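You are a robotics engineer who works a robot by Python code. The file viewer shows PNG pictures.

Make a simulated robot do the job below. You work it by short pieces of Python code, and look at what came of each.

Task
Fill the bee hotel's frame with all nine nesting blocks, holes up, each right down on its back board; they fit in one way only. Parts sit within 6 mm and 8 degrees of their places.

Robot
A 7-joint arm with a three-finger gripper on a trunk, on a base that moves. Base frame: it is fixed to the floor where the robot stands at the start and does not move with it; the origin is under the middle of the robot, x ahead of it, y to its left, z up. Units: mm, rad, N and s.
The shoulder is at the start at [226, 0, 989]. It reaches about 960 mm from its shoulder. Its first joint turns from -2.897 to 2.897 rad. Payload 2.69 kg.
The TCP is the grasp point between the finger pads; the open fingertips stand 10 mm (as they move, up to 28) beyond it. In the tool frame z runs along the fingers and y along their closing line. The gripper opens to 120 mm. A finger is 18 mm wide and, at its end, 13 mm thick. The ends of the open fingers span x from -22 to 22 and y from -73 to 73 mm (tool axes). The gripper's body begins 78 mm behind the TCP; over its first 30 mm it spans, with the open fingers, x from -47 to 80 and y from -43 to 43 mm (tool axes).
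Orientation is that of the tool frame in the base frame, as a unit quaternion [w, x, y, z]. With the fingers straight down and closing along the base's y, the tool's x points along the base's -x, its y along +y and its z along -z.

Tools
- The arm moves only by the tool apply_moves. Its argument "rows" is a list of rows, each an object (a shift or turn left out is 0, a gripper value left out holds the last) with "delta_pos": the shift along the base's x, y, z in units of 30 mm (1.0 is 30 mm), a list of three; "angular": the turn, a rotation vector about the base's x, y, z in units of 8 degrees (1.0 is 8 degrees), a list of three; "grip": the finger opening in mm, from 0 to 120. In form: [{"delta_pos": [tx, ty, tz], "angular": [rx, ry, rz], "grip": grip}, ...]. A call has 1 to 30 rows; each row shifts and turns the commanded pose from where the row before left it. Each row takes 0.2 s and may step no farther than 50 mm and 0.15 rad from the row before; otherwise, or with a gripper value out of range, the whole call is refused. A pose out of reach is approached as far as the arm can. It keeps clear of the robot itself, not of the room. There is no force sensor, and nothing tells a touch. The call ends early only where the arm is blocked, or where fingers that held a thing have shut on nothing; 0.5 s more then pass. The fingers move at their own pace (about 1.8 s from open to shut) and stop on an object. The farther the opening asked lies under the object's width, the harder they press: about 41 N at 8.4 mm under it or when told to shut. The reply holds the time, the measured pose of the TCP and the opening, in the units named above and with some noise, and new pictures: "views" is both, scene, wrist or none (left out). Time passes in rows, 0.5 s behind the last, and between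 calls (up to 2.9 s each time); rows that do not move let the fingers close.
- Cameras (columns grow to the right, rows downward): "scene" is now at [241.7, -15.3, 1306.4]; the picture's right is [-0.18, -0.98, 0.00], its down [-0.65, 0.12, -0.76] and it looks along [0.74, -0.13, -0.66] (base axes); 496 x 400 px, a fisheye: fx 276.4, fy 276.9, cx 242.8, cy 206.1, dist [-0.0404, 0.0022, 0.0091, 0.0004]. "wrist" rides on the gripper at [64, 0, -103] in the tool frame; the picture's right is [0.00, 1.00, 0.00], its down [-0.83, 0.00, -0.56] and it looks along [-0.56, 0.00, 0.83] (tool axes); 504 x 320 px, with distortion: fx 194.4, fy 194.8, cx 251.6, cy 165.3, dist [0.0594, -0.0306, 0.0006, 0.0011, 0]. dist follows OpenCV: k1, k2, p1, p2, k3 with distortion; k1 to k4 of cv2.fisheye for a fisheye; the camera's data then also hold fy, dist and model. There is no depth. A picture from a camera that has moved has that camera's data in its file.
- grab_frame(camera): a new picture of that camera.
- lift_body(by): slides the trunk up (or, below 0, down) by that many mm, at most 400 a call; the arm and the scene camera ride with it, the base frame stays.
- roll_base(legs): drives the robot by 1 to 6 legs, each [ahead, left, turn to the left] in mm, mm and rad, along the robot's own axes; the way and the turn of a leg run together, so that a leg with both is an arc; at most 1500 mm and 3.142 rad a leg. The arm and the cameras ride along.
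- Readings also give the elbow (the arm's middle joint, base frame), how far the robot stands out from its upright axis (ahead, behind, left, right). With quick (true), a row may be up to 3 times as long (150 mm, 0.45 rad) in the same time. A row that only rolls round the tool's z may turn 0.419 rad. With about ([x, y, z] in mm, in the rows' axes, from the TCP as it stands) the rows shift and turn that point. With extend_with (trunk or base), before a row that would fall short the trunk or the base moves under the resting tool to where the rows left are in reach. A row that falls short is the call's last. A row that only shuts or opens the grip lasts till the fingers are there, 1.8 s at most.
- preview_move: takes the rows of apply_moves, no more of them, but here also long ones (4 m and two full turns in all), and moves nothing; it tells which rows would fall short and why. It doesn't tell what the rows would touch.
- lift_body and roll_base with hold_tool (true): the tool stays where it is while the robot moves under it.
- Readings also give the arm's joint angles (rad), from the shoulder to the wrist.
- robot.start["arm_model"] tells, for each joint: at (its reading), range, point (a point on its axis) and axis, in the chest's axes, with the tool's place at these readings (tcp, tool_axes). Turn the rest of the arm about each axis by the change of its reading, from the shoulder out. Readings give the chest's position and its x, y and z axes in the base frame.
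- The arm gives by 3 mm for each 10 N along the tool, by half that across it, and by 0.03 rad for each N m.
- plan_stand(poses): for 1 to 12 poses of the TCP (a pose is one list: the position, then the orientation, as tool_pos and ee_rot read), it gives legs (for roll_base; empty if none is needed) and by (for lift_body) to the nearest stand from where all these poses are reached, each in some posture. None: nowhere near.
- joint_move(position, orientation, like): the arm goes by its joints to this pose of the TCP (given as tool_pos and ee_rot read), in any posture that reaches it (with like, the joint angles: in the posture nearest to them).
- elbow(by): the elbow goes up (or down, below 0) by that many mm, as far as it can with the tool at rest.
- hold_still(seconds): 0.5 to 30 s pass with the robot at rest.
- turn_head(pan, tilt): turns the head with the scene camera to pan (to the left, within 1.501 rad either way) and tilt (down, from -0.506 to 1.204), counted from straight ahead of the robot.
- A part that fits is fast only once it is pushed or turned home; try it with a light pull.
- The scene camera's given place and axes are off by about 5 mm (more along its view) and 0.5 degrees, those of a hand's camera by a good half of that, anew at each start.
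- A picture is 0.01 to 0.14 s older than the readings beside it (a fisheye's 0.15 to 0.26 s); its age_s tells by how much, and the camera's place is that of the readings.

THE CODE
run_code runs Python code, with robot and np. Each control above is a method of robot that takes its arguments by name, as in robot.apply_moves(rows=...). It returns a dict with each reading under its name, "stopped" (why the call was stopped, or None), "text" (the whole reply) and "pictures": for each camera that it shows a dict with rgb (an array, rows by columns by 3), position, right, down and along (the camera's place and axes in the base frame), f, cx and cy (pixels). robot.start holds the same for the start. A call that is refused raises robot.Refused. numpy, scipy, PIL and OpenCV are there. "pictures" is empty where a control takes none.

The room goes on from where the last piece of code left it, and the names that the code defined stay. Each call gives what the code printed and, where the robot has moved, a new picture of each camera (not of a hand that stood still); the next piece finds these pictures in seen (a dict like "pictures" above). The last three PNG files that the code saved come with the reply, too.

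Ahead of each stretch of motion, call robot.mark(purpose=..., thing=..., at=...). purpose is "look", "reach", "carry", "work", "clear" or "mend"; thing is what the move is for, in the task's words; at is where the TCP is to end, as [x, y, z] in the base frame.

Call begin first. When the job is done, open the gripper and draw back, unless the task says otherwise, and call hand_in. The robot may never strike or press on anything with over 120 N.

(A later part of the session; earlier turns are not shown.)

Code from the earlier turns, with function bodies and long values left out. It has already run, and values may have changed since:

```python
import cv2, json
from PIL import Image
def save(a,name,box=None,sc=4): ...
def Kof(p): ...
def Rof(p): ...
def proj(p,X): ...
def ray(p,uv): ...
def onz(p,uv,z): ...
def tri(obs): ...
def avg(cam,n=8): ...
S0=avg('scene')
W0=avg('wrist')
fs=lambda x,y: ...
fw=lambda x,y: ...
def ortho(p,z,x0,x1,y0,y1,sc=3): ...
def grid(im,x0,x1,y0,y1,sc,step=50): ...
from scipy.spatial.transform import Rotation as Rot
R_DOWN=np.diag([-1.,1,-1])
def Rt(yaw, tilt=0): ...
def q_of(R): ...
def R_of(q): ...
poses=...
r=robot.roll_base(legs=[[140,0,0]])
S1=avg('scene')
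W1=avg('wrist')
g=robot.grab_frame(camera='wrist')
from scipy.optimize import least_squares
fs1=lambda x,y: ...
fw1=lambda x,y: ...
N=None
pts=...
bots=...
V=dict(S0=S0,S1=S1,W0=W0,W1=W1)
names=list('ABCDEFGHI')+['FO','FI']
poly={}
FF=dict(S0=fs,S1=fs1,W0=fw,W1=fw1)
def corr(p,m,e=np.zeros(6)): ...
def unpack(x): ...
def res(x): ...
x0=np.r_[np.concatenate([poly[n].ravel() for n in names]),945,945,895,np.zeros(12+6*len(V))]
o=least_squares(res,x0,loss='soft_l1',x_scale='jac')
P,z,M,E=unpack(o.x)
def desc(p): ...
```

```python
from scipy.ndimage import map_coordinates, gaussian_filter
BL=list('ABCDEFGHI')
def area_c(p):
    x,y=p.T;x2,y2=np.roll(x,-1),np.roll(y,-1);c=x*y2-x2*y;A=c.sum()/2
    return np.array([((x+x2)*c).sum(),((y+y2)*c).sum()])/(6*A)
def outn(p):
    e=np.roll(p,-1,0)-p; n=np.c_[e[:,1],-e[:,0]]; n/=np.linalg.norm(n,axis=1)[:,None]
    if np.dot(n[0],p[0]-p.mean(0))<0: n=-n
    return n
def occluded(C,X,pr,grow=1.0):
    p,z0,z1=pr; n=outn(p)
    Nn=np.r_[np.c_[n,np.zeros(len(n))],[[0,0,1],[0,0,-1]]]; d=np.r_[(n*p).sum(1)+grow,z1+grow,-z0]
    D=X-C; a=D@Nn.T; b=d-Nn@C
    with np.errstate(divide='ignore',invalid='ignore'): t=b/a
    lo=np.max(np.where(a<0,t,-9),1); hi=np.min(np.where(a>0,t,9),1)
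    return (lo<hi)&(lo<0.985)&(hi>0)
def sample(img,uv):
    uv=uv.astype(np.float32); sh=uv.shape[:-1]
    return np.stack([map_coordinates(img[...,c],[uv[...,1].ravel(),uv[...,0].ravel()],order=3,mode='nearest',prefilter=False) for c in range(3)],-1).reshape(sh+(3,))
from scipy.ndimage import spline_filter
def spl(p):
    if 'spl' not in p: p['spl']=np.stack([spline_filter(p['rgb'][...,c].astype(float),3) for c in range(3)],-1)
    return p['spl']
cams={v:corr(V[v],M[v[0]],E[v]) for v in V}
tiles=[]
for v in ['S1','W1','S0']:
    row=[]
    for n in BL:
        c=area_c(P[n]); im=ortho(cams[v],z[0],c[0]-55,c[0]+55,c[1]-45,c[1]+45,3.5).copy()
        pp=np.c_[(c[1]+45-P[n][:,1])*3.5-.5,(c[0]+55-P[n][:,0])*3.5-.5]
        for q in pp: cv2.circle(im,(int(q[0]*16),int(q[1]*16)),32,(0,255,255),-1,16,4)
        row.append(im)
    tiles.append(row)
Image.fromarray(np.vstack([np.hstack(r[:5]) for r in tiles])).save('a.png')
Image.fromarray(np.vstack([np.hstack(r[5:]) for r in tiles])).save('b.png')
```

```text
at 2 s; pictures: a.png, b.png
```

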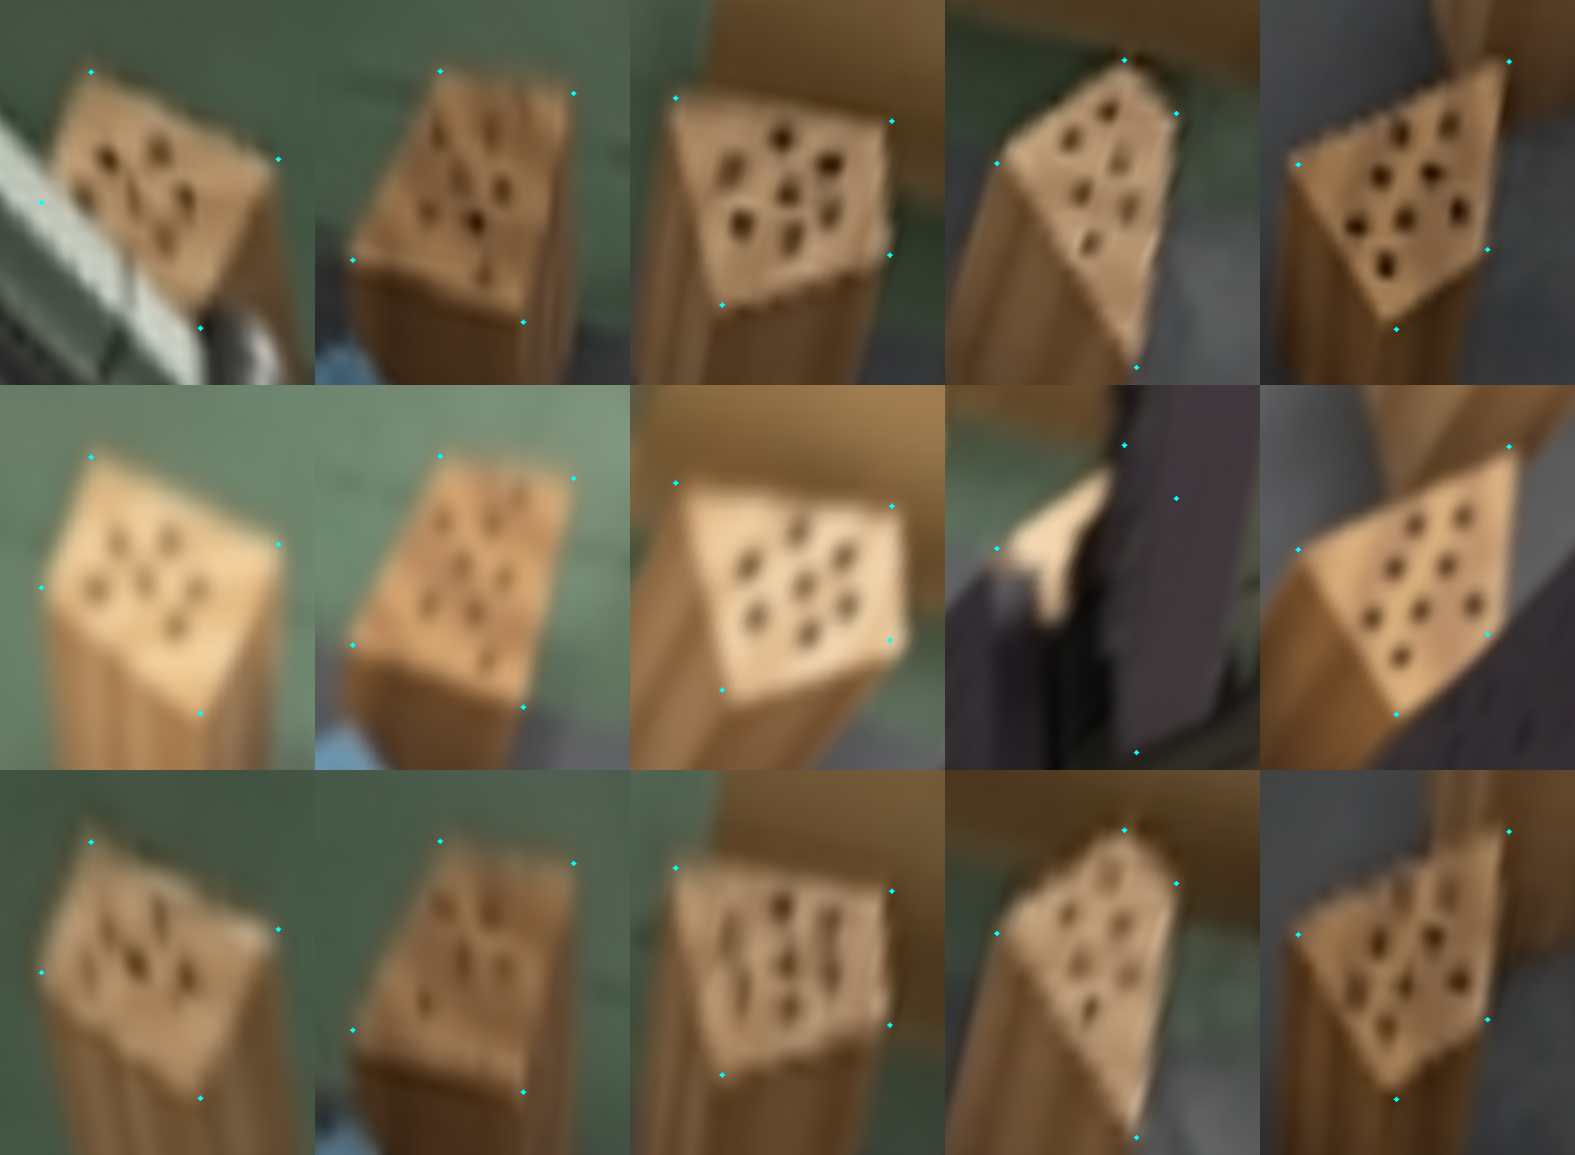

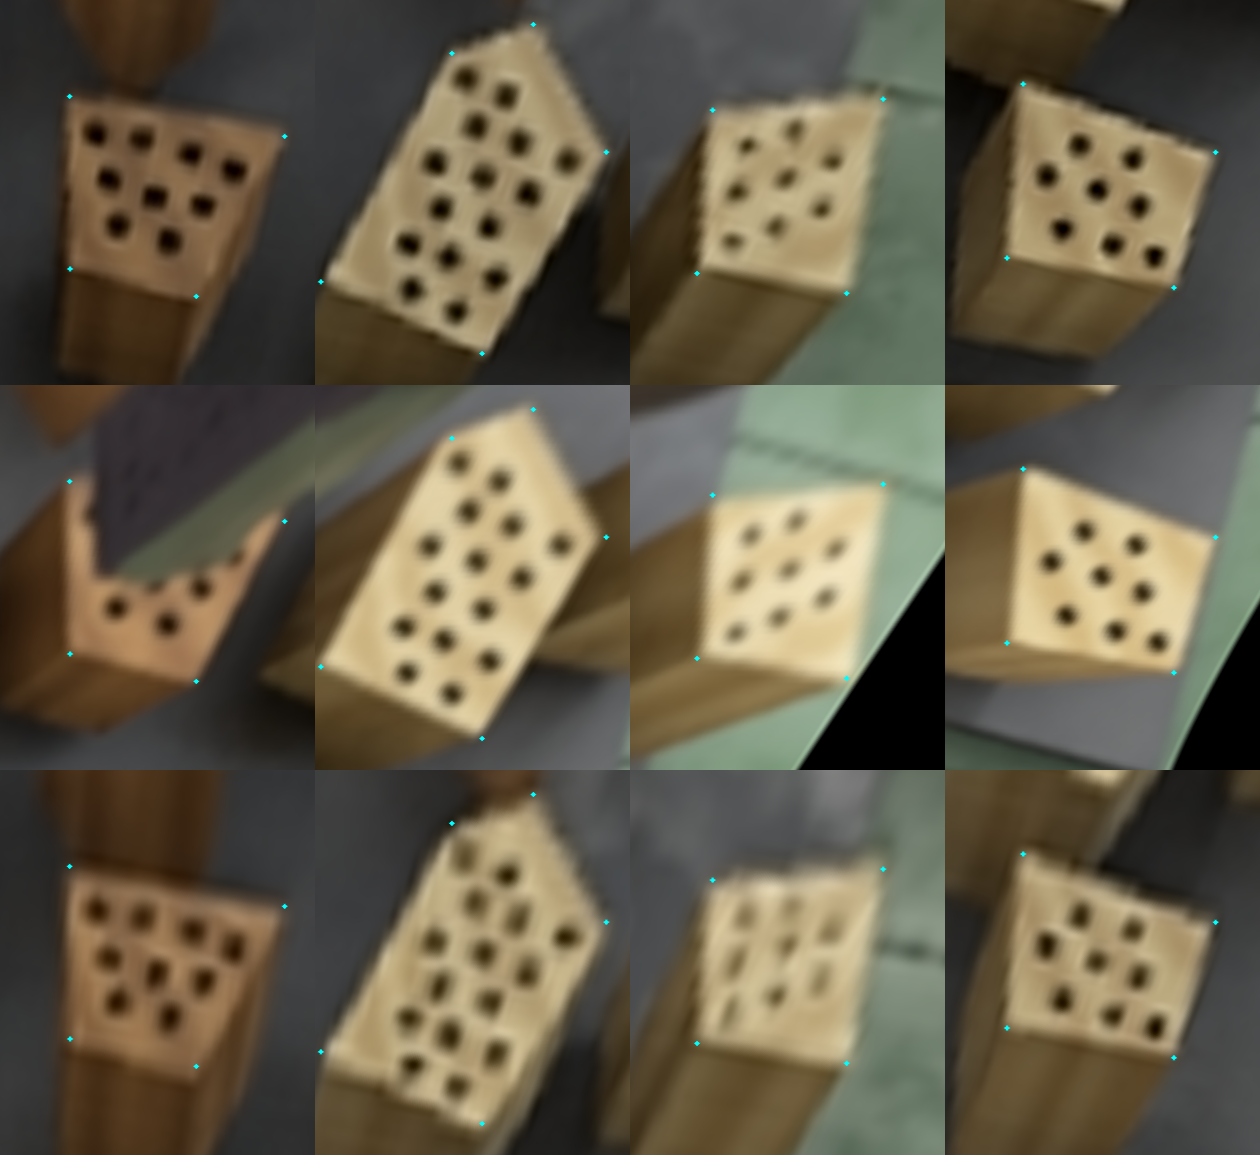

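```python
import itertools
def rot2(a): return np.array([[np.cos(a),-np.sin(a)],[np.sin(a),np.cos(a)]])
def offset(p,d):
    n=outn(p); dd=(n*p).sum(1)+d
    return np.array([np.linalg.solve([n[i-1],n[i]],[dd[i-1],dd[i]]) for i in range(len(p))])
def solve(P,g=0.6,sl=2.0,sa=3.5,keep=60):
    # shape = (cost, L list, ang list, tree)
    S={}
    for i,n in enumerate(BL):
        L,a,_=desc(offset(P[n],g)); S[1<<i]=[(0,list(L),list(a),[[f'{n}{j}'] for j in range(len(L))],[])]
    for m in sorted(range(1,512),key=lambda m:bin(m).count('1')):
        if m in S: continue
        out=[]; s=(m-1)&m
        while s:
            t=m^s
            if s<t and S.get(s) and S.get(t):
                for c1,L1,a1,e1,t1 in S[s]:
                    for c2,L2,a2,e2,t2 in S[t]:
                        n1,n2=len(L1),len(L2)
                        for i in range(n1):
                            for j in range(n2):
                                dl=(L1[i]-L2[j])/sl
                                if abs(dl)>3: continue
                                u=(a1[i]+a2[(j+1)%n2]-180)/sa; w=(a1[(i+1)%n1]+a2[j]-180)/sa
                                c=dl*dl+u*u+w*w
                                if c>14: continue
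                                I1=[(i+1+k)%n1 for k in range(n1-1)]; I2=[(j+1+k)%n2 for k in range(n2-1)]
                                L=[L1[k] for k in I1[1:-1]]+[L1[I1[-1]]+L2[I2[0]]]+[L2[k] for k in I2[1:-1]]+[L2[I2[-1]]+L1[I1[0]]]
                                e=[e1[k] for k in I1[1:-1]]+[e1[I1[-1]]+e2[I2[0]]]+[e2[k] for k in I2[1:-1]]+[e2[I2[-1]]+e1[I1[0]]]
                                a=[a1[k] for k in I1[1:]]+[a2[k] for k in I2[1:]]
                                out.append((c1+c2+c,L,a,e,t1+t2+[(e1[i],e2[j])]))
            s=(s-1)&m
        S[m]=sorted(out,key=lambda o:o[0])[:keep]
    Lf,af,_=desc(P['FI']); fin=[]
    for c,L,a,e,t in S[511]:
        if len(L)!=5: continue
        for k in range(5):
            cc=c+(((np.roll(L,k)-Lf)/sl/1.5)**2).sum()+(((np.roll(a,k)-af)/sa)**2).sum()
            fin.append((cc,np.roll(L,k),np.roll(a,k),e[-k:]+e[:-k],t))
    return sorted(fin,key=lambda o:o[0])[:6]
import time;t0=time.time()
sol=solve(P,keep=25)
for f in sol: print(f)
print(time.time()-t0)
```

```text
(np.float64(36.19217588488359), array([134.62, 100.71,  98.23, 137.41, 150.12]), array([ 93.1 , 126.84, 100.27, 137.71,  90.17]), [['H2', 'B1', 'D1'], ['D2', 'G0'], ['G1', 'E1'], ['E2', 'I1', 'A0'], ['A1', 'F2', 'H1']], [(['D3'], ['G4']), (['E0'], ['G2']), (['F3'], ['H0']), (['A2'], ['F1']), (['C2'], ['I3']), (['B3'], ['C0']), (['H3', 'F0', 'A3'], ['I2', 'C3', 'B0']), (['E3', 'G3', 'D0'], ['B2', 'C1', 'I0'])])
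(np.float64(36.192175884883596), array([134.62, 100.71,  98.23, 137.41, 150.12]), array([ 93.1 , 126.84, 100.27, 137.71,  90.17]), [['H2', 'B1', 'D1'], ['D2', 'G0'], ['G1', 'E1'], ['E2', 'I1', 'A0'], ['A1', 'F2', 'H1']], [(['F3'], ['H0']), (['A2'], ['F1']), (['D3'], ['G4']), (['E0'], ['G2']), (['C2'], ['I3']), (['B3'], ['C0']), (['E3', 'G3', 'D0'], ['B2', 'C1', 'I0']), (['H3', 'F0', 'A3'], ['I2', 'C3', 'B0'])])
(np.float64(36.19217588488361), array([134.62, 100.71,  98.23, 137.41, 150.12]), array([ 93.1 , 126.84, 100.27, 137.71,  90.17]), [['H2', 'B1', 'D1'], ['D2', 'G0'], ['G1', 'E1'], ['E2', 'I1', 'A0'], ['A1', 'F2', 'H1']], [(['D3'], ['G4']), (['E0'], ['G2']), (['A2'], ['F1']), (['F3'], ['H0']), (['C2'], ['I3']), (['B3'], ['C0']), (['H3', 'F0', 'A3'], ['I2', 'C3', 'B0']), (['E3', 'G3', 'D0'], ['B2', 'C1', 'I0'])])
(np.float64(36.19217588488361), array([134.62, 100.71,  98.23, 137.41, 150.12]), array([ 93.1 , 126.84, 100.27, 137.71,  90.17]), [['H2', 'B1', 'D1'], ['D2', 'G0'], ['G1', 'E1'], ['E2', 'I1', 'A0'], ['A1', 'F2', 'H1']], [(['D3'], ['G4']), (['E0'], ['G2']), (['F3'], ['H0']), (['A2'], ['F1']), (['B3'], ['C0']), (['C2'], ['I3']), (['H3', 'F0', 'A3'], ['I2', 'C3', 'B0']), (['E3', 'G3', 'D0'], ['B2', 'C1', 'I0'])])
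(np.float64(36.19217588488362), array([134.62, 100.71,  98.23, 137.41, 150.12]), array([ 93.1 , 126.84, 100.27, 137.71,  90.17]), [['H2', 'B1', 'D1'], ['D2', 'G0'], ['G1', 'E1'], ['E2', 'I1', 'A0'], ['A1', 'F2', 'H1']], [(['A2'], ['F1']), (['F3'], ['H0']), (['D3'], ['G4']), (['E0'], ['G2']), (['C2'], ['I3']), (['B3'], ['C0']), (['E3', 'G3', 'D0'], ['B2', 'C1', 'I0']), (['H3', 'F0', 'A3'], ['I2', 'C3', 'B0'])])
(np.float64(36.19217588488362), array([134.62, 100.71,  98.23, 137.41, 150.12]), array([ 93.1 , 126.84, 100.27, 137.71,  90.17]), [['H2', 'B1', 'D1'], ['D2', 'G0'], ['G1', 'E1'], ['E2', 'I1', 'A0'], ['A1', 'F2', 'H1']], [(['F3'], ['H0']), (['A2'], ['F1']), (['D3'], ['G4']), (['E0'], ['G2']), (['B3'], ['C0']), (['C2'], ['I3']), (['E3', 'G3', 'D0'], ['B2', 'C1', 'I0']), (['H3', 'F0', 'A3'], ['I2', 'C3', 'B0'])])
0.047040462493896484
at 2 s; pictures: none, as the robot has not moved
```

```python
np.set_printoptions(precision=4);print(Rof(W0),Rof(W1));np.set_printoptions(precision=2)
print('wall',onz(W1,[fw1(1140,0),fw1(1020,245)],80))
for n,a,b in [('orange top',(248,82),(259,96)),('yellow top',(277,92),(293,109)),('holder FL',(229.5,134),(236.5,153)),('holder FR',(292,136.5),(309,157))]:
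    print(n,tri([(cams['S0'],np.array(a)),(cams['S1'],np.array(b))]))
cmd=dict(p=np.array([593.2,101.2,1100.]),yaw=0.,g=120.)
LOG=[]
def plan(wps,vmax=42.,wmax=8.2,ease=True):
    # wps: list of (pos,yaw,grip); smooth timing along the polyline
    Q=np.array([[*cmd['p'],cmd['yaw'],cmd['g']]]+[[*p,y,g] for p,y,g in wps],float)
    d=np.diff(Q,axis=0); c=np.maximum(np.maximum(np.linalg.norm(d[:,:3],axis=1)/vmax,abs(d[:,3])/wmax),1e-6)
    s=np.r_[0,np.cumsum(c)]; n=max(1,int(np.ceil(s[-1]+(0.9 if ease else 0))))
    w=np.ones(n)
    if ease and n>2: w[0]=w[-1]=.55
    t=np.r_[0,np.cumsum(w)]/w.sum()*s[-1]
    return np.stack([np.interp(t,s,Q[:,k]) for k in range(5)],1)
def rows_of(T):
    return [dict(delta_pos=[float(x) for x in (b[:3]-a[:3])/30],angular=[0,0,float(b[3]-a[3])/8],grip=float(np.clip(b[4],0,120))) for a,b in zip(T[:-1],T[1:])]
def yaw_of(R): return np.degrees(np.arctan2(-R[0,1],R[1,1]))
def run(T,views='none'):
    global last
    rows=rows_of(T)
    for i in range(0,len(rows),30):
        r=robot.apply_moves(rows=rows[i:i+30],views=views); last=r
        if r['stopped']: print('STOPPED',r['text']); raise RuntimeError('stopped')
    cmd.update(p=T[-1,:3].copy(),yaw=T[-1,3],g=T[-1,4])
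    R=R_of(r['ee_rot']); LOG.append((T[-1].copy(),r))
    print('t',r['clock'],'cmd',T[-1],'err',np.array(r['tool_pos'])-cmd['p'],'rot err deg',np.degrees(Rot.from_matrix(R@Rt(cmd['yaw']).T).as_rotvec()),'w',r['gripper_width'],'q',r['joint angles'],'elb',r['elbow'],'chest z',r['chest position'][2])
    return r
def go(wps,**k): return run(plan(wps,**k))
def snap(name,cam='wrist',n=6):
    p=avg(cam,n); p['cmd']=dict(cmd); p['read']={k:v for k,v in last.items() if k not in('pictures','text')}; V[name]=p; return p
T=plan([((668,55,1005),0,120)])
print(robot.preview_move(rows=rows_of(T))['text'])
robot.mark(purpose="reach",thing="nesting block for the left eave",at=[668,55,1005])
r=run(T); print(r['text'])
snap('W2'); save(V['W2']['rgb'],'a.png',None,3)
print(V['W2']['position'])
```

```text
[[-0.0038  1.     -0.0002]
 [ 0.8313  0.0033  0.5558]
 [ 0.5558  0.002  -0.8313]] [[-0.0046  1.     -0.0003]
 [ 0.831   0.004   0.5562]
 [ 0.5562  0.0023 -0.831 ]]
wall [[412.69 657.19  80.  ]
 [742.41 570.63  80.  ]]
orange top (array([1055.8 , -183.76, 1069.66]), [array([ 0., -0.]), array([-0.,  0.])])
yellow top (array([1000.18, -260.25, 1050.19]), [array([-0.1,  0.1]), array([ 0.1, -0.1])])
holder FL (array([1136.68, -132.69,  851.09]), [array([ 0.2, -0.1]), array([-0.2,  0.1])])
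holder FR (array([1017.04, -329.42,  885.67]), [array([ 0.6, -0.5]), array([-0.7,  0.6])])
every row is in reach
t 2.8 cmd [ 668.   55. 1005.    0.  120.] err [ 0.   0.2 -0.6] rot err deg [0.23 0.23 0.  ] w 120.0 q [-1.452, 1.986, 0.988, 2.176, 0.888, 1.758, 2.225] elb [433.6, 314.8, 1154.1] chest z 989.7
clock: 2.8
tool_pos: [668.0, 55.2, 1004.4]
ee_rot: [-0.002, 0.0, 1.0, 0.002]
gripper_width: 120.0
joint angles: [-1.452, 1.986, 0.988, 2.176, 0.888, 1.758, 2.225]
elbow: [433.6, 314.8, 1154.1]
joints allow a turn about the tool's z of: [0.873, 0.0]
trunk travel left (down, up): [-566.0, 47.0]
robot x, y, heading: [139.7, -2.4, -0.0]
stands out: [579.0, 306.0, 391.0, 306.0]
chest position: [265.1, 0.1, 989.7]
chest axes: [[1.0, 0.0, 0.0], [0.0, 1.0, 0.0], [0.0, 0.0, 1.0]]
head pan, tilt: [-0.176, 0.714]
[ 602.6   54.7 1110. ]
at 3 s; pictures: scene, wrist, a.png
```

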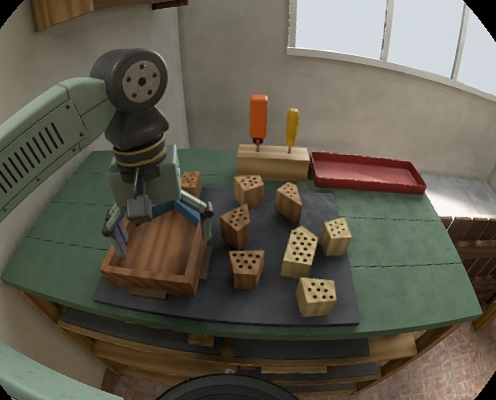

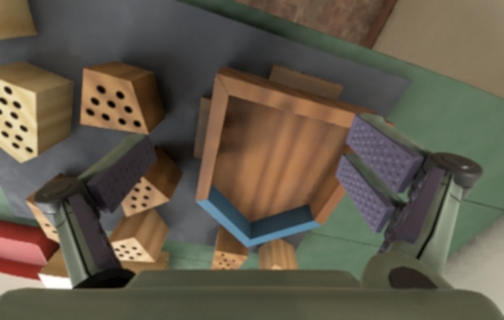

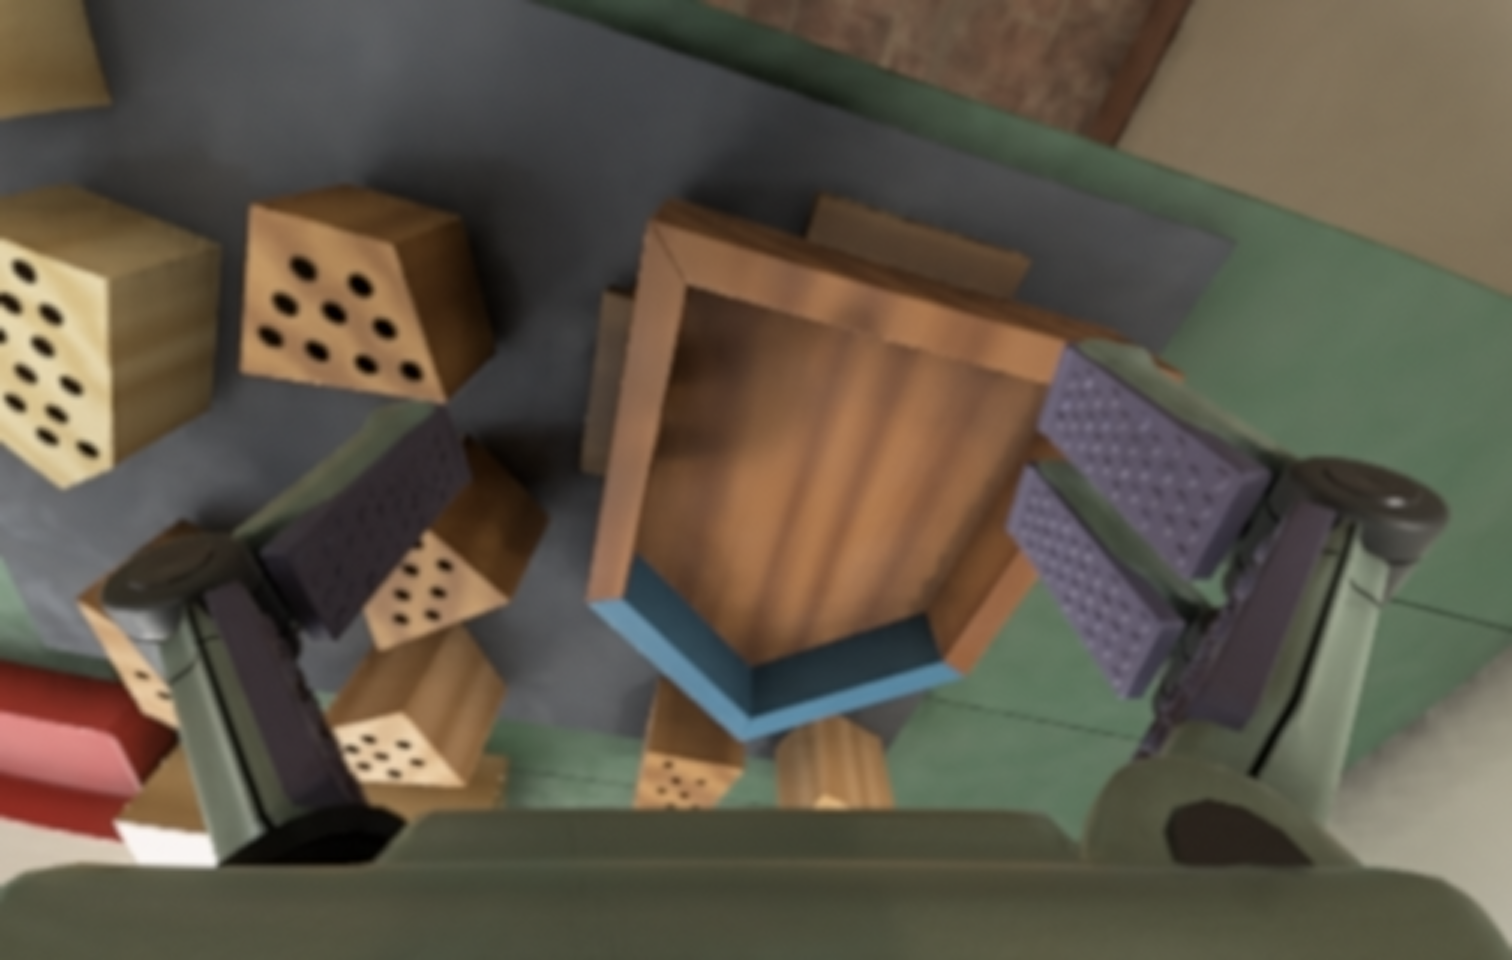

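```python
snap('S2','scene')
T=plan([((720,-150,1005),22,120),((825,-200,1000),34,90),((810,130,1020),156,90)],vmax=49,wmax=8.5,ease=False)
print(len(T),robot.preview_move(rows=rows_of(T))['text'])
robot.mark(purpose="reach",thing="nesting block for the left eave",at=[720,-150,1005])
r=go([((720,-150,1005),22,120)]); print(r['text'])
snap('W3'); save(V['W3']['rgb'],'a.png',None,3); snap('S3','scene')
print(V['W3']['position'])
```

```text
23 every row is in reach
t 4.5 cmd [ 720. -150. 1005.   22.  120.] err [-2.4  0.8 -0.5] rot err deg [0.22 0.04 0.37] w 120.0 q [-0.721, 2.002, 1.138, 1.963, 1.0, 1.768, 1.358] elb [627.4, 188.4, 1152.5] chest z 987.0
clock: 4.5
tool_pos: [717.6, -149.2, 1004.5]
ee_rot: [0.0, -0.194, 0.981, 0.002]
gripper_width: 120.0
joint angles: [-0.721, 2.002, 1.138, 1.963, 1.0, 1.768, 1.358]
elbow: [627.4, 188.4, 1152.5]
joints allow a turn about the tool's z of: [1.745, -4.363]
trunk travel left (down, up): [-566.0, 47.0]
robot x, y, heading: [139.7, -2.4, -0.0]
stands out: [628.0, 306.0, 306.0, 306.0]
chest position: [265.6, 0.3, 987.0]
chest axes: [[1.0, 0.0001, 0.0001], [-0.0001, 1.0, 0.0], [-0.0001, 0.0, 1.0]]
head pan, tilt: [-0.176, 0.716]
[ 658.4 -175.9 1109.4]
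at 4 s; pictures: scene, wrist, a.png
```

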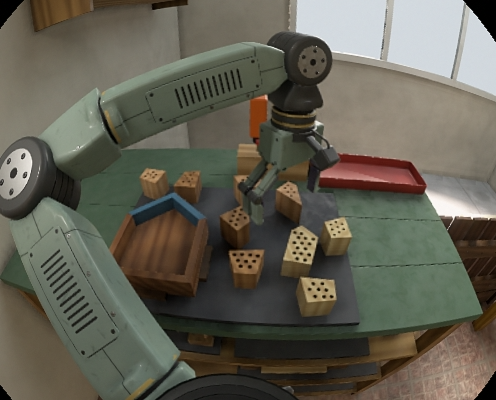

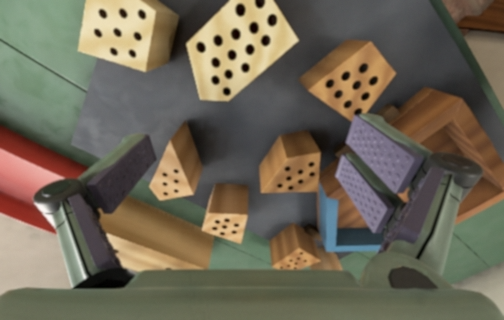

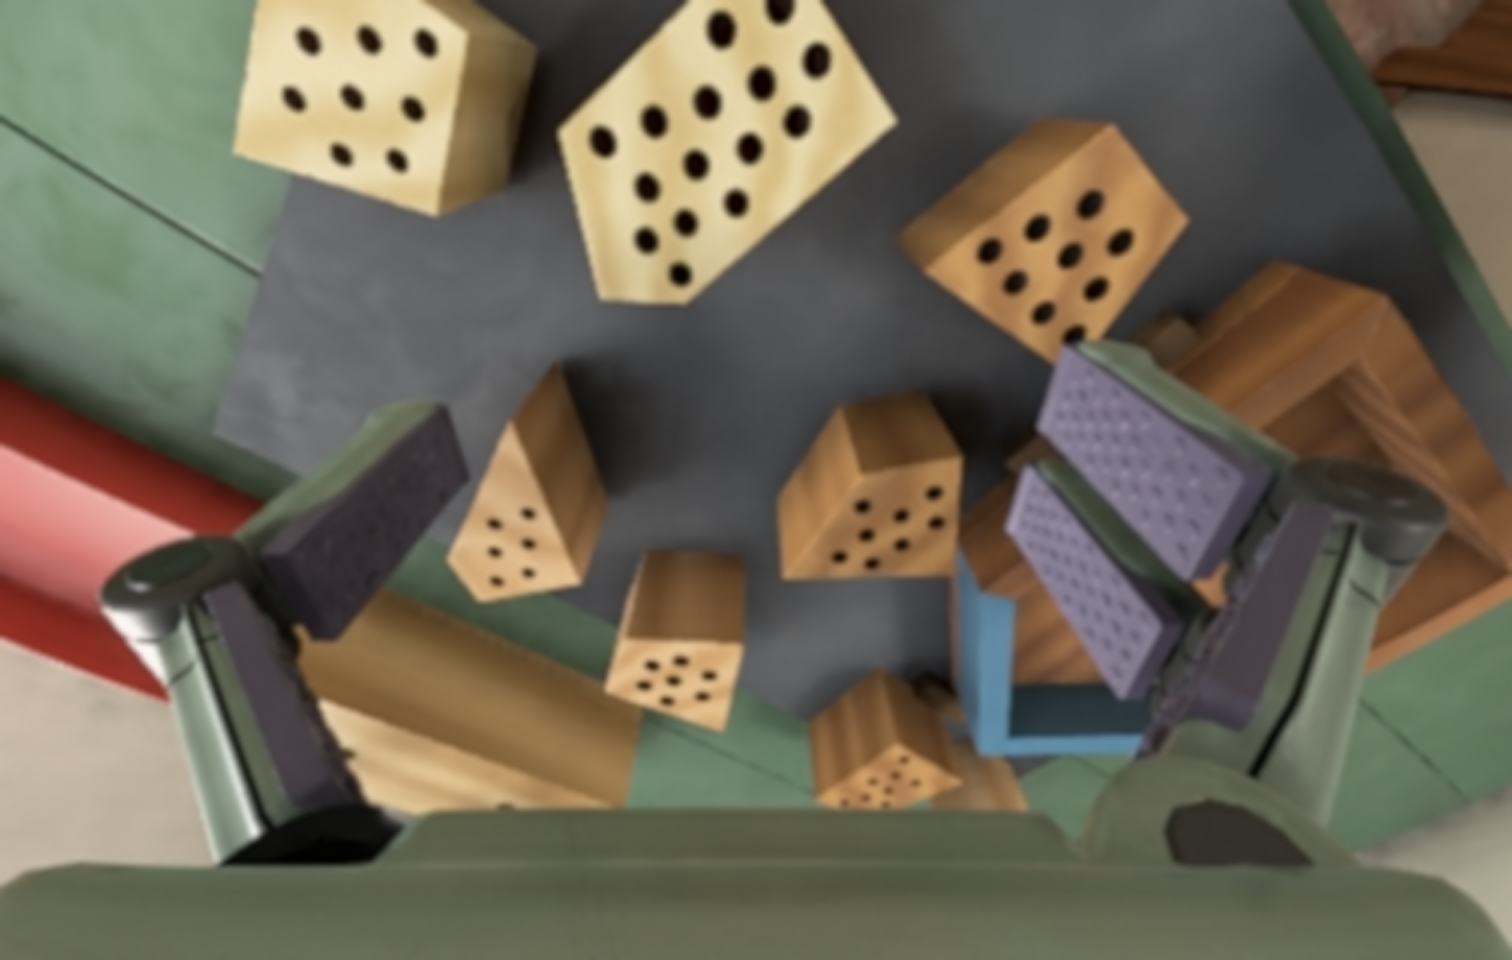

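```python
from scipy.ndimage import maximum_filter
import scipy.sparse as sp, scipy.sparse.linalg as spla
X={}; PRI={}
def addp(k,v,sig=None,mu=None):
    X[k]=np.array(v,float).copy(); PRI[k]=(np.array(v if mu is None else mu,float).copy(),np.broadcast_to(np.array(1e3 if sig is None else sig,float),X[k].shape).copy())
C0={n:area_c(P[n]) for n in BL}
for n in BL: addp('s'+n,P[n]-C0[n],20)
addp('sFO',P['FO'],20);addp('sFI',P['FI'],20)
addp('z',[z[0],z[1],z[2],z[2]+9],30)   # block top on mat, rim, mat, board
addp('MS',M['S'],[4,4,6]+[.008]*3,np.zeros(6));addp('MW',M['W'],[2.5,2.5,3.5]+[.005]*3,np.zeros(6))
addp('KS',np.zeros(4),[.004,1,1,.2]);addp('KW',np.zeros(4),[.004,1,1,.2])
def addview(v): addp('E'+v,np.zeros(6),[.8]*3+[.002]*3)
for v in V: addview(v)
def rv(w):
    t=np.linalg.norm(w); K=np.array([[0,-w[2],w[1]],[w[2],0,-w[0]],[-w[1],w[0],0]])
    return np.eye(3)+K if t<1e-9 else np.eye(3)+np.sin(t)/t*K+(1-np.cos(t))/t/t*K@K
_Rof=Rof
def Rof(p):
    if 'R' not in p: p['R']=_Rof(p)
    return p['R']
def cam(v):
    p=V[v]; R=Rof(p); m=X['M'+v[0]]; e=X['E'+v]; k=X['K'+v[0]]; q=dict(p)
    q['position']=p['position']+m[:3]@R+e[:3]; q['R']=rv(m[3:])@R@rv(e[3:]).T
    q['f']=p['f']*(1+k[0]);q['fy']=p['fy']*(1+k[0]);q['cx']=p['cx']+k[1];q['cy']=p['cy']+k[2]; return q
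WHERE={v:{n:None for n in BL} for v in V}   # pose key of each block in each view (None: on the mat)
def pose(n,key):
    if n in('FO','FI'): return np.eye(3),np.array([0,0,X['z'][1]])
    if key is None: return np.eye(3),np.r_[C0[n],X['z'][0]]
    a=X[key]; return rv([a[3],a[4],0])@rv([0,0,a[5]]),a[:3]
def height(n):
    zz=X['z']; return zz[1]-zz[2] if n=='FO' else zz[1]-zz[3] if n=='FI' else zz[0]-zz[2]
def W3(n,key,xy,dz=0):
    R,t=pose(n,key); return np.c_[xy,np.zeros(len(xy))+dz]@R.T+t
def prisms(v):
    out={}
    for n in BL:
        if WHERE[v][n]=='x': continue
        w=W3(n,WHERE[v][n],X['s'+n]); zt=w[:,2].mean(); out[n]=(w[:,:2],zt-height(n),zt)
    for j in range(5):
        k=(j+1)%5; out['w%d'%j]=(np.array([X['sFO'][j],X['sFO'][k],X['sFI'][k],X['sFI'][j]]),X['z'][2],X['z'][1])
    return out
m120=np.zeros((320,504),np.uint8)
for pl in [[(445,400),(472,478),(335,642),(305,645),(365,803),(420,810),(1060,810),(1100,770),(1135,752),(1160,700),(1125,702),(1003,528),(1035,430),(1065,342),(1140,342),(1290,455),(1390,462),(1450,505),(1440,560),(1385,600),(1335,825),(1370,868),(1512,900),(1512,960),(0,960),(0,870),(220,858),(160,650),(100,615),(105,570),(160,538),(235,530),(370,408)]]:
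    cv2.fillPoly(m120,[np.int32(np.array(pl)/3)],1)
m120=cv2.dilate(m120,np.ones((7,7),np.uint8))
MASK={v:(m120 if v[0]=='W' else np.zeros((400,496),np.uint8)) for v in V}
def pm(v,*pls):
    m=MASK[v].copy()
    for pl in pls: cv2.fillPoly(m,[np.int32(pl)],1)
    MASK[v]=m
for v in('S0','S1'): pm(v,[(0,0),(125,100),(122,157),(170,180),(172,240),(153,241),(146,203),(110,182),(0,260)])
pm('S2',[(0,0),(183,0),(183,190),(217,200),(215,243),(200,243),(195,228),(172,212),(153,226),(130,228),(130,258),(100,258),(0,200)])
pm('S3',[(0,0),(345,0),(342,170),(322,196),(305,196),(303,178),(280,186),(268,198),(267,226),(250,226),(236,195),(256,150),(100,165),(86,200),(190,370),(0,400)])
def visible(v,c,Pw,skip,pr,grow=2.0):
    uv=proj(c,Pw); H,Wd=MASK[v].shape
    Y=(Pw-c['position'])@c['R'].T
    ok=(uv[:,0]>4)&(uv[:,0]<Wd-5)&(uv[:,1]>4)&(uv[:,1]<H-5)&(Y[:,2]>0.55*np.linalg.norm(Y,axis=1))
    ok&=MASK[v][np.clip(uv[:,1].round().astype(int),0,H-1),np.clip(uv[:,0].round().astype(int),0,Wd-1)]==0
    for k,q in pr.items():
        if k in skip: continue
        g=grow if q[2]>Pw[:,2].max()+3 else -0.3
        ok&=~occluded(c['position'],Pw,q,g)
    return ok
def face(v,n,key,half=60,sc=2):
    c=cam(v); a=(np.arange(2*half*sc)+.5)/sc-half; xx,yy=np.meshgrid(a,a,indexing='ij')
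    uv=proj(c,W3(n,key,np.c_[xx.ravel(),yy.ravel()])).reshape(len(a),len(a),2).astype(np.float32)
    return cv2.remap(V[v]['rgb'],uv[...,0],uv[...,1],cv2.INTER_CUBIC),xx,yy
def blobs(v,n,key,grow=0):
    im,xx,yy=face(v,n,key); g=im[...,0]
    bg=cv2.morphologyEx(cv2.GaussianBlur(g,(0,0),1),cv2.MORPH_CLOSE,cv2.getStructuringElement(cv2.MORPH_ELLIPSE,(23,23)))
    d=np.clip(1-g/np.maximum(bg,1),0,1); ds=gaussian_filter(d,2.5)
    pk=np.argwhere((ds==maximum_filter(ds,13))&(ds>.10)); s=X['s'+n]; nn=outn(s); out=[]
    for i,j in pk:
        q=np.array([xx[i,j],yy[i,j]])
        if np.max(nn@q-(nn*s).sum(1))>-3+grow: continue
        for _ in range(3):
            r=np.hypot(xx-q[0],yy-q[1]); w=np.clip(d-.35*d[r<3].max(),0,1)*(r<5.5); q=np.array([(w*xx).sum(),(w*yy).sum()])/w.sum()
        ring=(r>5.3)&(r<6.3)
        if np.percentile(d[ring],95)>.62*d[r<3].max(): continue
        out.append(q)
    out=np.array(out).reshape(-1,2)
    if len(out):
        c=cam(v); pr=prisms(v); ok=np.ones(len(out),bool)
        for o in[(2.5,0),(-2.5,0),(0,2.5),(0,-2.5)]: ok&=visible(v,c,W3(n,key,out+o),[n],pr)
        out=out[ok]
    return out
for n,v in dict(A='W1',B='W1',C='W3',D='W3',E='W3',F='W2',G='W1',H='W3',I='W1').items():
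    b=blobs(v,n,None,3); addp('h'+n,b,20); print(n,len(b))
OBS={}
def obs_holes(v,n,search=6):
    key=WHERE[v][n]; b=blobs(v,n,key,min(search,3)); h=X['h'+n]
    if len(b)<2: return None
    best=(0,None)
    for t in (b[:,None]-h[None]).reshape(-1,2):
        if np.hypot(*t)>search: continue
        dd=np.linalg.norm(b[:,None]-h[None]-t,axis=2).min(1); sc=np.exp(-dd**2/4).sum()
        if sc>best[0]: best=(sc,t)
    if best[1] is None: return None
    dd=np.linalg.norm(b[:,None]-h[None]-best[1],axis=2); k=dd.argmin(1); ok=dd.min(1)<2.5
    return k[ok],proj(cam(v),W3(n,key,b[ok]))
def epts(n,key,j,t,lev):
    s=X['s'+n]; a=s[j]; b=s[(j+1)%len(s)]; vert=lev==2
    xy=np.where(vert[:,None],a,a+(b-a)*t[:,None]); dz=-height(n)*np.where(vert,t,lev)
    return W3(n,key,xy,dz)
def obs_edges(v,n,rng=2.0,toponly=False):
    key=WHERE[v].get(n); c=cam(v); pr=prisms(v); s=X['s'+n]; w=W3(n,key,s); nn=outn(w[:,:2])
    if n=='FI': nn=-nn
    m=len(s); facing=((c['position'][:2]-w[:,:2])*nn).sum(1); img=spl(V[v]); out=[]
    for j in range(m):
        for lev in((0,) if toponly else (0,1,2)):
            if lev==1 and facing[j]<15: continue
            if lev==2 and (len(n)==2 or not(facing[j]*facing[j-1]<0 and max(facing[j],facing[j-1])>25)): continue
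            e=proj(c,epts(n,key,np.array([j,j]),np.array([0,1.]),np.array([lev,lev]))); L=np.linalg.norm(e[1]-e[0])
            if L<8 or L>400: continue
            k=int(np.clip((L-6)/3,2,14)); t=np.linspace(3/L,1-3/L,k); J=np.full(k,j); Lv=np.full(k,lev)
            Pw=epts(n,key,J,t,Lv); uv=proj(c,Pw); d=proj(c,epts(n,key,J,t+.01,Lv))-uv; d/=np.linalg.norm(d,axis=1)[:,None]; nr=np.c_[d[:,1],-d[:,0]]
            ok=visible(v,c,Pw,[n] if len(n)==1 else (['w%d'%i for i in range(5)] if lev==0 else ['w%d'%j]),pr)
            if lev==0 and facing[j]>0:
                wd=abs(((proj(c,epts(n,key,J,t,Lv+1))-uv)*nr).sum(1)); ok&=(wd>3.0)|(wd<.3)
            if not ok.any(): continue
            o=np.arange(-rng-.5,rng+.51,.125); pf=sample(img,uv[:,None]+nr[:,None]*o[None,:,None])
            g=pf[:,8:]-pf[:,:-8]; gm=np.linalg.norm(g,axis=2); oo=o[4:-4]
            if key is not None and lev==0:
                inn=np.sign(((proj(c,w.mean(0))-uv)*nr).sum(1)); gm=gm*(g.sum(2)*inn[:,None]>0)
            i=gm.argmax(1); mx=gm.max(1)
            ok&=(i>0)&(i<len(oo)-1)&(mx>9)
            for a in np.where(ok)[0]:
                y0,y1,y2=gm[a,i[a]-1:i[a]+2]; off=oo[i[a]]+.125*.5*(y0-y2)/(y0-2*y1+y2-1e-9)
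                sg=np.sign(g[a,i[a]].sum())
                out.append([j,t[a],lev,*(uv[a]+nr[a]*off),*(nr[a]*sg),min(1,mx[a]/25)*(.5 if lev==1 else 1)])
    return np.array(out) if len(out) else None
def observe(v,objs=None,search=6,rng=2.0,edges=True):
    for n in objs or names:
        if WHERE[v].get(n)=='x': OBS.pop((v,n),None); continue
        h=obs_holes(v,n,search) if len(n)==1 else None
        e=obs_edges(v,n,rng,toponly=WHERE[v].get(n) is not None and WHERE[v][n][0]=='p') if edges else None
        if h is None and e is None: OBS.pop((v,n),None)
        else: OBS[v,n]=(h,e)
def rblock(v,n,c=None):
    h,e=OBS[v,n]; c=c or cam(v); key=WHERE[v].get(n); r=[]; sw=1 if v[0]=='W' else .5
    if h is not None: r.append(((proj(c,W3(n,key,X['h'+n][h[0]]))-h[1])/.15*sw).ravel())
    if e is not None:
        uv=proj(c,epts(n,key,e[:,0].astype(int),e[:,1],e[:,2]))
        r.append((((uv-e[:,3:5])*e[:,5:7]).sum(1)-X['K'+v[0]][3])/.25*sw*e[:,7])
    return np.concatenate(r)
def BA(free=None,views=None,it=4,verbose=True):
    global COV,IDX
    free=[k for k in (free or X)]; IDX={};i=0
    for k in free: IDX[k]=i; i+=X[k].size
    for _ in range(it):
        H=np.zeros((i,i)); g=np.zeros(i); allr=[]
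        for k in free:
            a=IDX[k]+np.arange(X[k].size); w=1/PRI[k][1].ravel()**2; H[a,a]+=w; g[a]+=w*(X[k]-PRI[k][0]).ravel()
        for (v,n) in OBS:
            if views and v not in views: continue
            deps=[k for k in('s'+n,'h'+n,'z',WHERE[v].get(n),'M'+v[0],'K'+v[0],'E'+v) if k in IDX]
            if not deps: continue
            c=cam(v); r=rblock(v,n,c); J=[];ix=[]
            if not len(r): continue
            for k in deps:
                f=X[k].reshape(-1)
                for a in range(f.size):
                    f[a]+=1e-5; J.append((rblock(v,n,None if k[0] in 'MKE' else c)-r)/1e-5); f[a]-=1e-5; ix.append(IDX[k]+a)
            J=np.array(J); w=1/(1+(r/1.5)**2); H[np.ix_(ix,ix)]+=(J*w)@J.T; g[ix]+=(J*w)@r; allr.append(r)
        dx=-np.linalg.solve(H,g)
        for k in free: X[k]=X[k]+dx[IDX[k]:IDX[k]+X[k].size].reshape(X[k].shape)
    COV=np.linalg.inv(H); allr=np.concatenate(allr)
    if verbose: print('n',len(allr),'mad',1.48*np.median(abs(allr)),'out',np.mean(abs(allr)>3))
def sd(k): return np.sqrt(np.diag(COV)[IDX[k]:IDX[k]+X[k].size])
for k in X: X[k]=np.ascontiguousarray(X[k])
t0=time.time()
for v in V: observe(v,BL,7,edges=False)
print({v:''.join(f'{n}{len(OBS[v,n][0][0])} ' for n in BL if (v,n) in OBS) for v in V})
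h0={n:X['h'+n].mean(0) for n in BL}
BA(it=8)
def rep():
    with np.printoptions(precision=4):
        for k in ['z','MS','MW','KS','KW']: print(k,X[k],sd(k) if k in IDX else '')
rep(); print({n:X['h'+n].mean(0)-h0[n] for n in BL},time.time()-t0)
```

```text
A 6
B 6
C 7
D 7
E 7
F 9
G 15
H 8
I 8
{'S0': 'A4 B4 C4 D6 E7 F9 G15 H8 I8 ', 'S1': 'B6 C7 D6 E7 F9 G15 H8 I8 ', 'W0': 'C1 E4 F9 I4 ', 'W1': 'A6 B6 C2 E4 G15 H8 I8 ', 'W2': 'B5 C3 E3 F9 G8 ', 'S2': 'B5 C7 D6 E7 F9 G15 H8 I8 ', 'W3': 'B6 C7 D7 E7 F8 G13 H8 ', 'S3': 'A6 B6 D5 E5 F9 G15 H8 I8 '}
n 818 mad 0.914964395833052 out 0.15403422982885084
z [920.3423 918.905  873.6581 882.6581] [ 2.69 30.   30.   30.  ]
MS [ 2.0597  0.1413 -2.3355  0.0186  0.0042 -0.0174] [1.8673 2.1885 2.9107 0.0035 0.0037 0.0022]
MW [ 0.0574  2.3036  3.5391  0.0038 -0.0115 -0.0038] [1.4893 1.7906 2.5728 0.0022 0.002  0.0023]
KS [ 0.0013 -1.7906 -1.1048  0.    ] [0.0033 0.8901 0.8336 0.2   ]
KW [-0.     -0.0079  3.8227  0.    ] [0.0029 0.5394 0.5571 0.2   ]
{'A': array([-0.23, -1.52]), 'B': array([-1.09, -2.21]), 'C': array([-2.9 , -0.49]), 'D': array([-2.2 ,  0.55]), 'E': array([-0.95,  0.02]), 'F': array([-0.98,  1.15]), 'G': array([-1.55, -2.29]), 'H': array([0.09, 1.73]), 'I': array([-1.13, -0.77])} 55.59379196166992
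at 4 s; pictures: none, as the robot has not moved
```

```python
for n in BL: addp('d'+n,[0.],10)
def pose(n,key):
    if n in('FO','FI'): return np.eye(3),np.array([0,0,X['z'][1]])
    if key is None: return np.eye(3),np.array([C0[n][0],C0[n][1],X['z'][0]+X['d'+n][0]])
    a=X[key]; return rv([a[3],a[4],0])@rv([0,0,a[5]]),a[:3]
def height(n):
    zz=X['z']; return zz[1]-zz[2] if n=='FO' else zz[1]-zz[3] if n=='FI' else zz[0]+X['d'+n][0]-zz[2]
def W3(n,key,xy,dz=0):
    R,t=pose(n,key); a=np.empty((len(xy),3)); a[:,:2]=xy; a[:,2]=dz; return a@R.T+t
def BA(free=None,views=None,it=4,verbose=True):
    global COV,IDX
    free=[k for k in (free or X)]; IDX={};i=0
    for k in free: IDX[k]=i; i+=X[k].size
    for _ in range(it):
        H=np.zeros((i,i)); g=np.zeros(i); allr=[]; cc={}
        for k in free:
            X[k]=np.ascontiguousarray(X[k])
            a=IDX[k]+np.arange(X[k].size); w=1/PRI[k][1].ravel()**2; H[a,a]+=w; g[a]+=w*(X[k]-PRI[k][0]).ravel()
        for (v,n) in OBS:
            if views and v not in views: continue
            deps=[k for k in('s'+n,'h'+n,'d'+n,'z',WHERE[v].get(n),'M'+v[0],'K'+v[0],'E'+v) if k in IDX]
            if not deps: continue
            c=cam(v); r=rblock(v,n,c); J=[];ix=[]
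            if not len(r): continue
            for k in deps:
                f=X[k].reshape(-1)
                if k[0]=='h':
                    h=OBS[v,n][0]
                    if h is None: continue
                    for a in(0,1):
                        X[k][:,a]+=1e-5; d=(rblock(v,n,c)-r)/1e-5; X[k][:,a]-=1e-5
                        for kk in set(h[0]):
                            mk=np.zeros(len(r)); mk[:2*len(h[0])]=np.repeat(h[0]==kk,2); J.append(d*mk); ix.append(IDX[k]+2*kk+a)
                    continue
                for a in range(f.size):
                    f[a]+=1e-5
                    if k[0] in 'MKE' and (v,k,a) not in cc: cc[v,k,a]=cam(v)
                    J.append((rblock(v,n,cc.get((v,k,a),c))-r)/1e-5); f[a]-=1e-5; ix.append(IDX[k]+a)
            J=np.array(J); w=1/(1+(r/1.5)**2); H[np.ix_(ix,ix)]+=(J*w)@J.T; g[ix]+=(J*w)@r; allr.append(r)
        dx=-np.linalg.solve(H,g)
        for k in free: X[k]=X[k]+dx[IDX[k]:IDX[k]+X[k].size].reshape(X[k].shape)
    COV=np.linalg.inv(H); allr=np.concatenate(allr)
    if verbose: print('n',len(allr),'mad',1.48*np.median(abs(allr)),'out',np.mean(abs(allr)>3))
t0=time.time();BA(it=10);rep();print({n:(X['d'+n]+X['z'][0],sd('d'+n)) for n in BL},time.time()-t0)
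for v in V: print(v,X['E'+v]*[1,1,1,57,57,57],{n:round(float(np.sqrt(np.mean(rblock(v,n)**2))),1) for n in BL if (v,n) in OBS})
print(X['hD'])
```

```text
n 818 mad 0.3520780803290241 out 0.05378973105134474
z [929.7149 918.905  873.6581 882.6581] [ 4.2855 30.     30.     30.    ]
MS [ 1.4483  1.9927 -0.5766  0.0096 -0.0025 -0.0074] [1.888  2.2112 2.9357 0.0037 0.0038 0.0027]
MW [ 0.6875  2.8782  2.6468  0.0025 -0.0002  0.0025] [1.4947 1.7879 2.5757 0.0026 0.0023 0.0026]
KS [-0.0009 -0.4126  0.4862  0.    ] [0.0034 0.8918 0.8403 0.2   ]
KW [-0.0017 -0.932   0.1177  0.    ] [0.003 0.541 0.604 0.2  ]
{'A': (array([932.75]), array([3.61])), 'B': (array([926.87]), array([3.35])), 'C': (array([928.76]), array([3.33])), 'D': (array([931.6]), array([3.37])), 'E': (array([934.66]), array([3.32])), 'F': (array([925.43]), array([3.32])), 'G': (array([925.98]), array([3.33])), 'H': (array([932.32]), array([3.34])), 'I': (array([929.63]), array([3.35]))} 0.7498962879180908
S0 [ 0.   -0.07  0.28  0.    0.02 -0.03] {'A': 0.4, 'B': 1.1, 'C': 3.8, 'D': 0.7, 'E': 0.5, 'F': 0.3, 'G': 0.4, 'H': 0.7, 'I': 0.2}
S1 [-0.65  0.16  0.32 -0.01 -0.02  0.02] {'B': 0.9, 'C': 4.7, 'D': 0.4, 'E': 0.5, 'F': 0.3, 'G': 0.2, 'H': 0.4, 'I': 0.2}
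W0 [ 0.    0.81  0.71  0.01 -0.13  0.06] {'C': 17.0, 'E': 29.5, 'F': 0.5, 'I': 0.3}
W1 [-0.56 -0.99  0.39  0.01  0.06 -0.04] {'A': 0.2, 'B': 0.6, 'C': 14.8, 'E': 35.7, 'G': 0.4, 'H': 0.4, 'I': 0.2}
W2 [ 0.43 -0.22 -0.8   0.03  0.07 -0.  ] {'B': 0.4, 'C': 12.1, 'E': 52.1, 'F': 0.3, 'G': 0.3}
S2 [ 0.36 -0.16 -0.15  0.02  0.04  0.02] {'B': 0.8, 'C': 4.7, 'D': 0.5, 'E': 0.5, 'F': 0.3, 'G': 0.3, 'H': 0.3, 'I': 0.2}
W3 [ 0.24  0.6  -0.24 -0.05 -0.05  0.01] {'B': 0.4, 'C': 0.4, 'D': 0.1, 'E': 1.5, 'F': 0.2, 'G': 0.3, 'H': 0.2}
S3 [ 0.22  0.01 -0.51  0.01 -0.01 -0.03] {'A': 0.6, 'B': 0.4, 'D': 0.5, 'E': 0.5, 'F': 0.4, 'G': 0.3, 'H': 0.4, 'I': 0.2}
[[-16.83   2.69]
 [ -9.24  20.45]
 [ -7.34  -7.94]
 [ -2.71   5.48]
 [  6.3   -5.64]
 [ 12.15   8.17]
 [ 21.24  -2.54]]
at 4 s; pictures: none, as the robot has not moved
```

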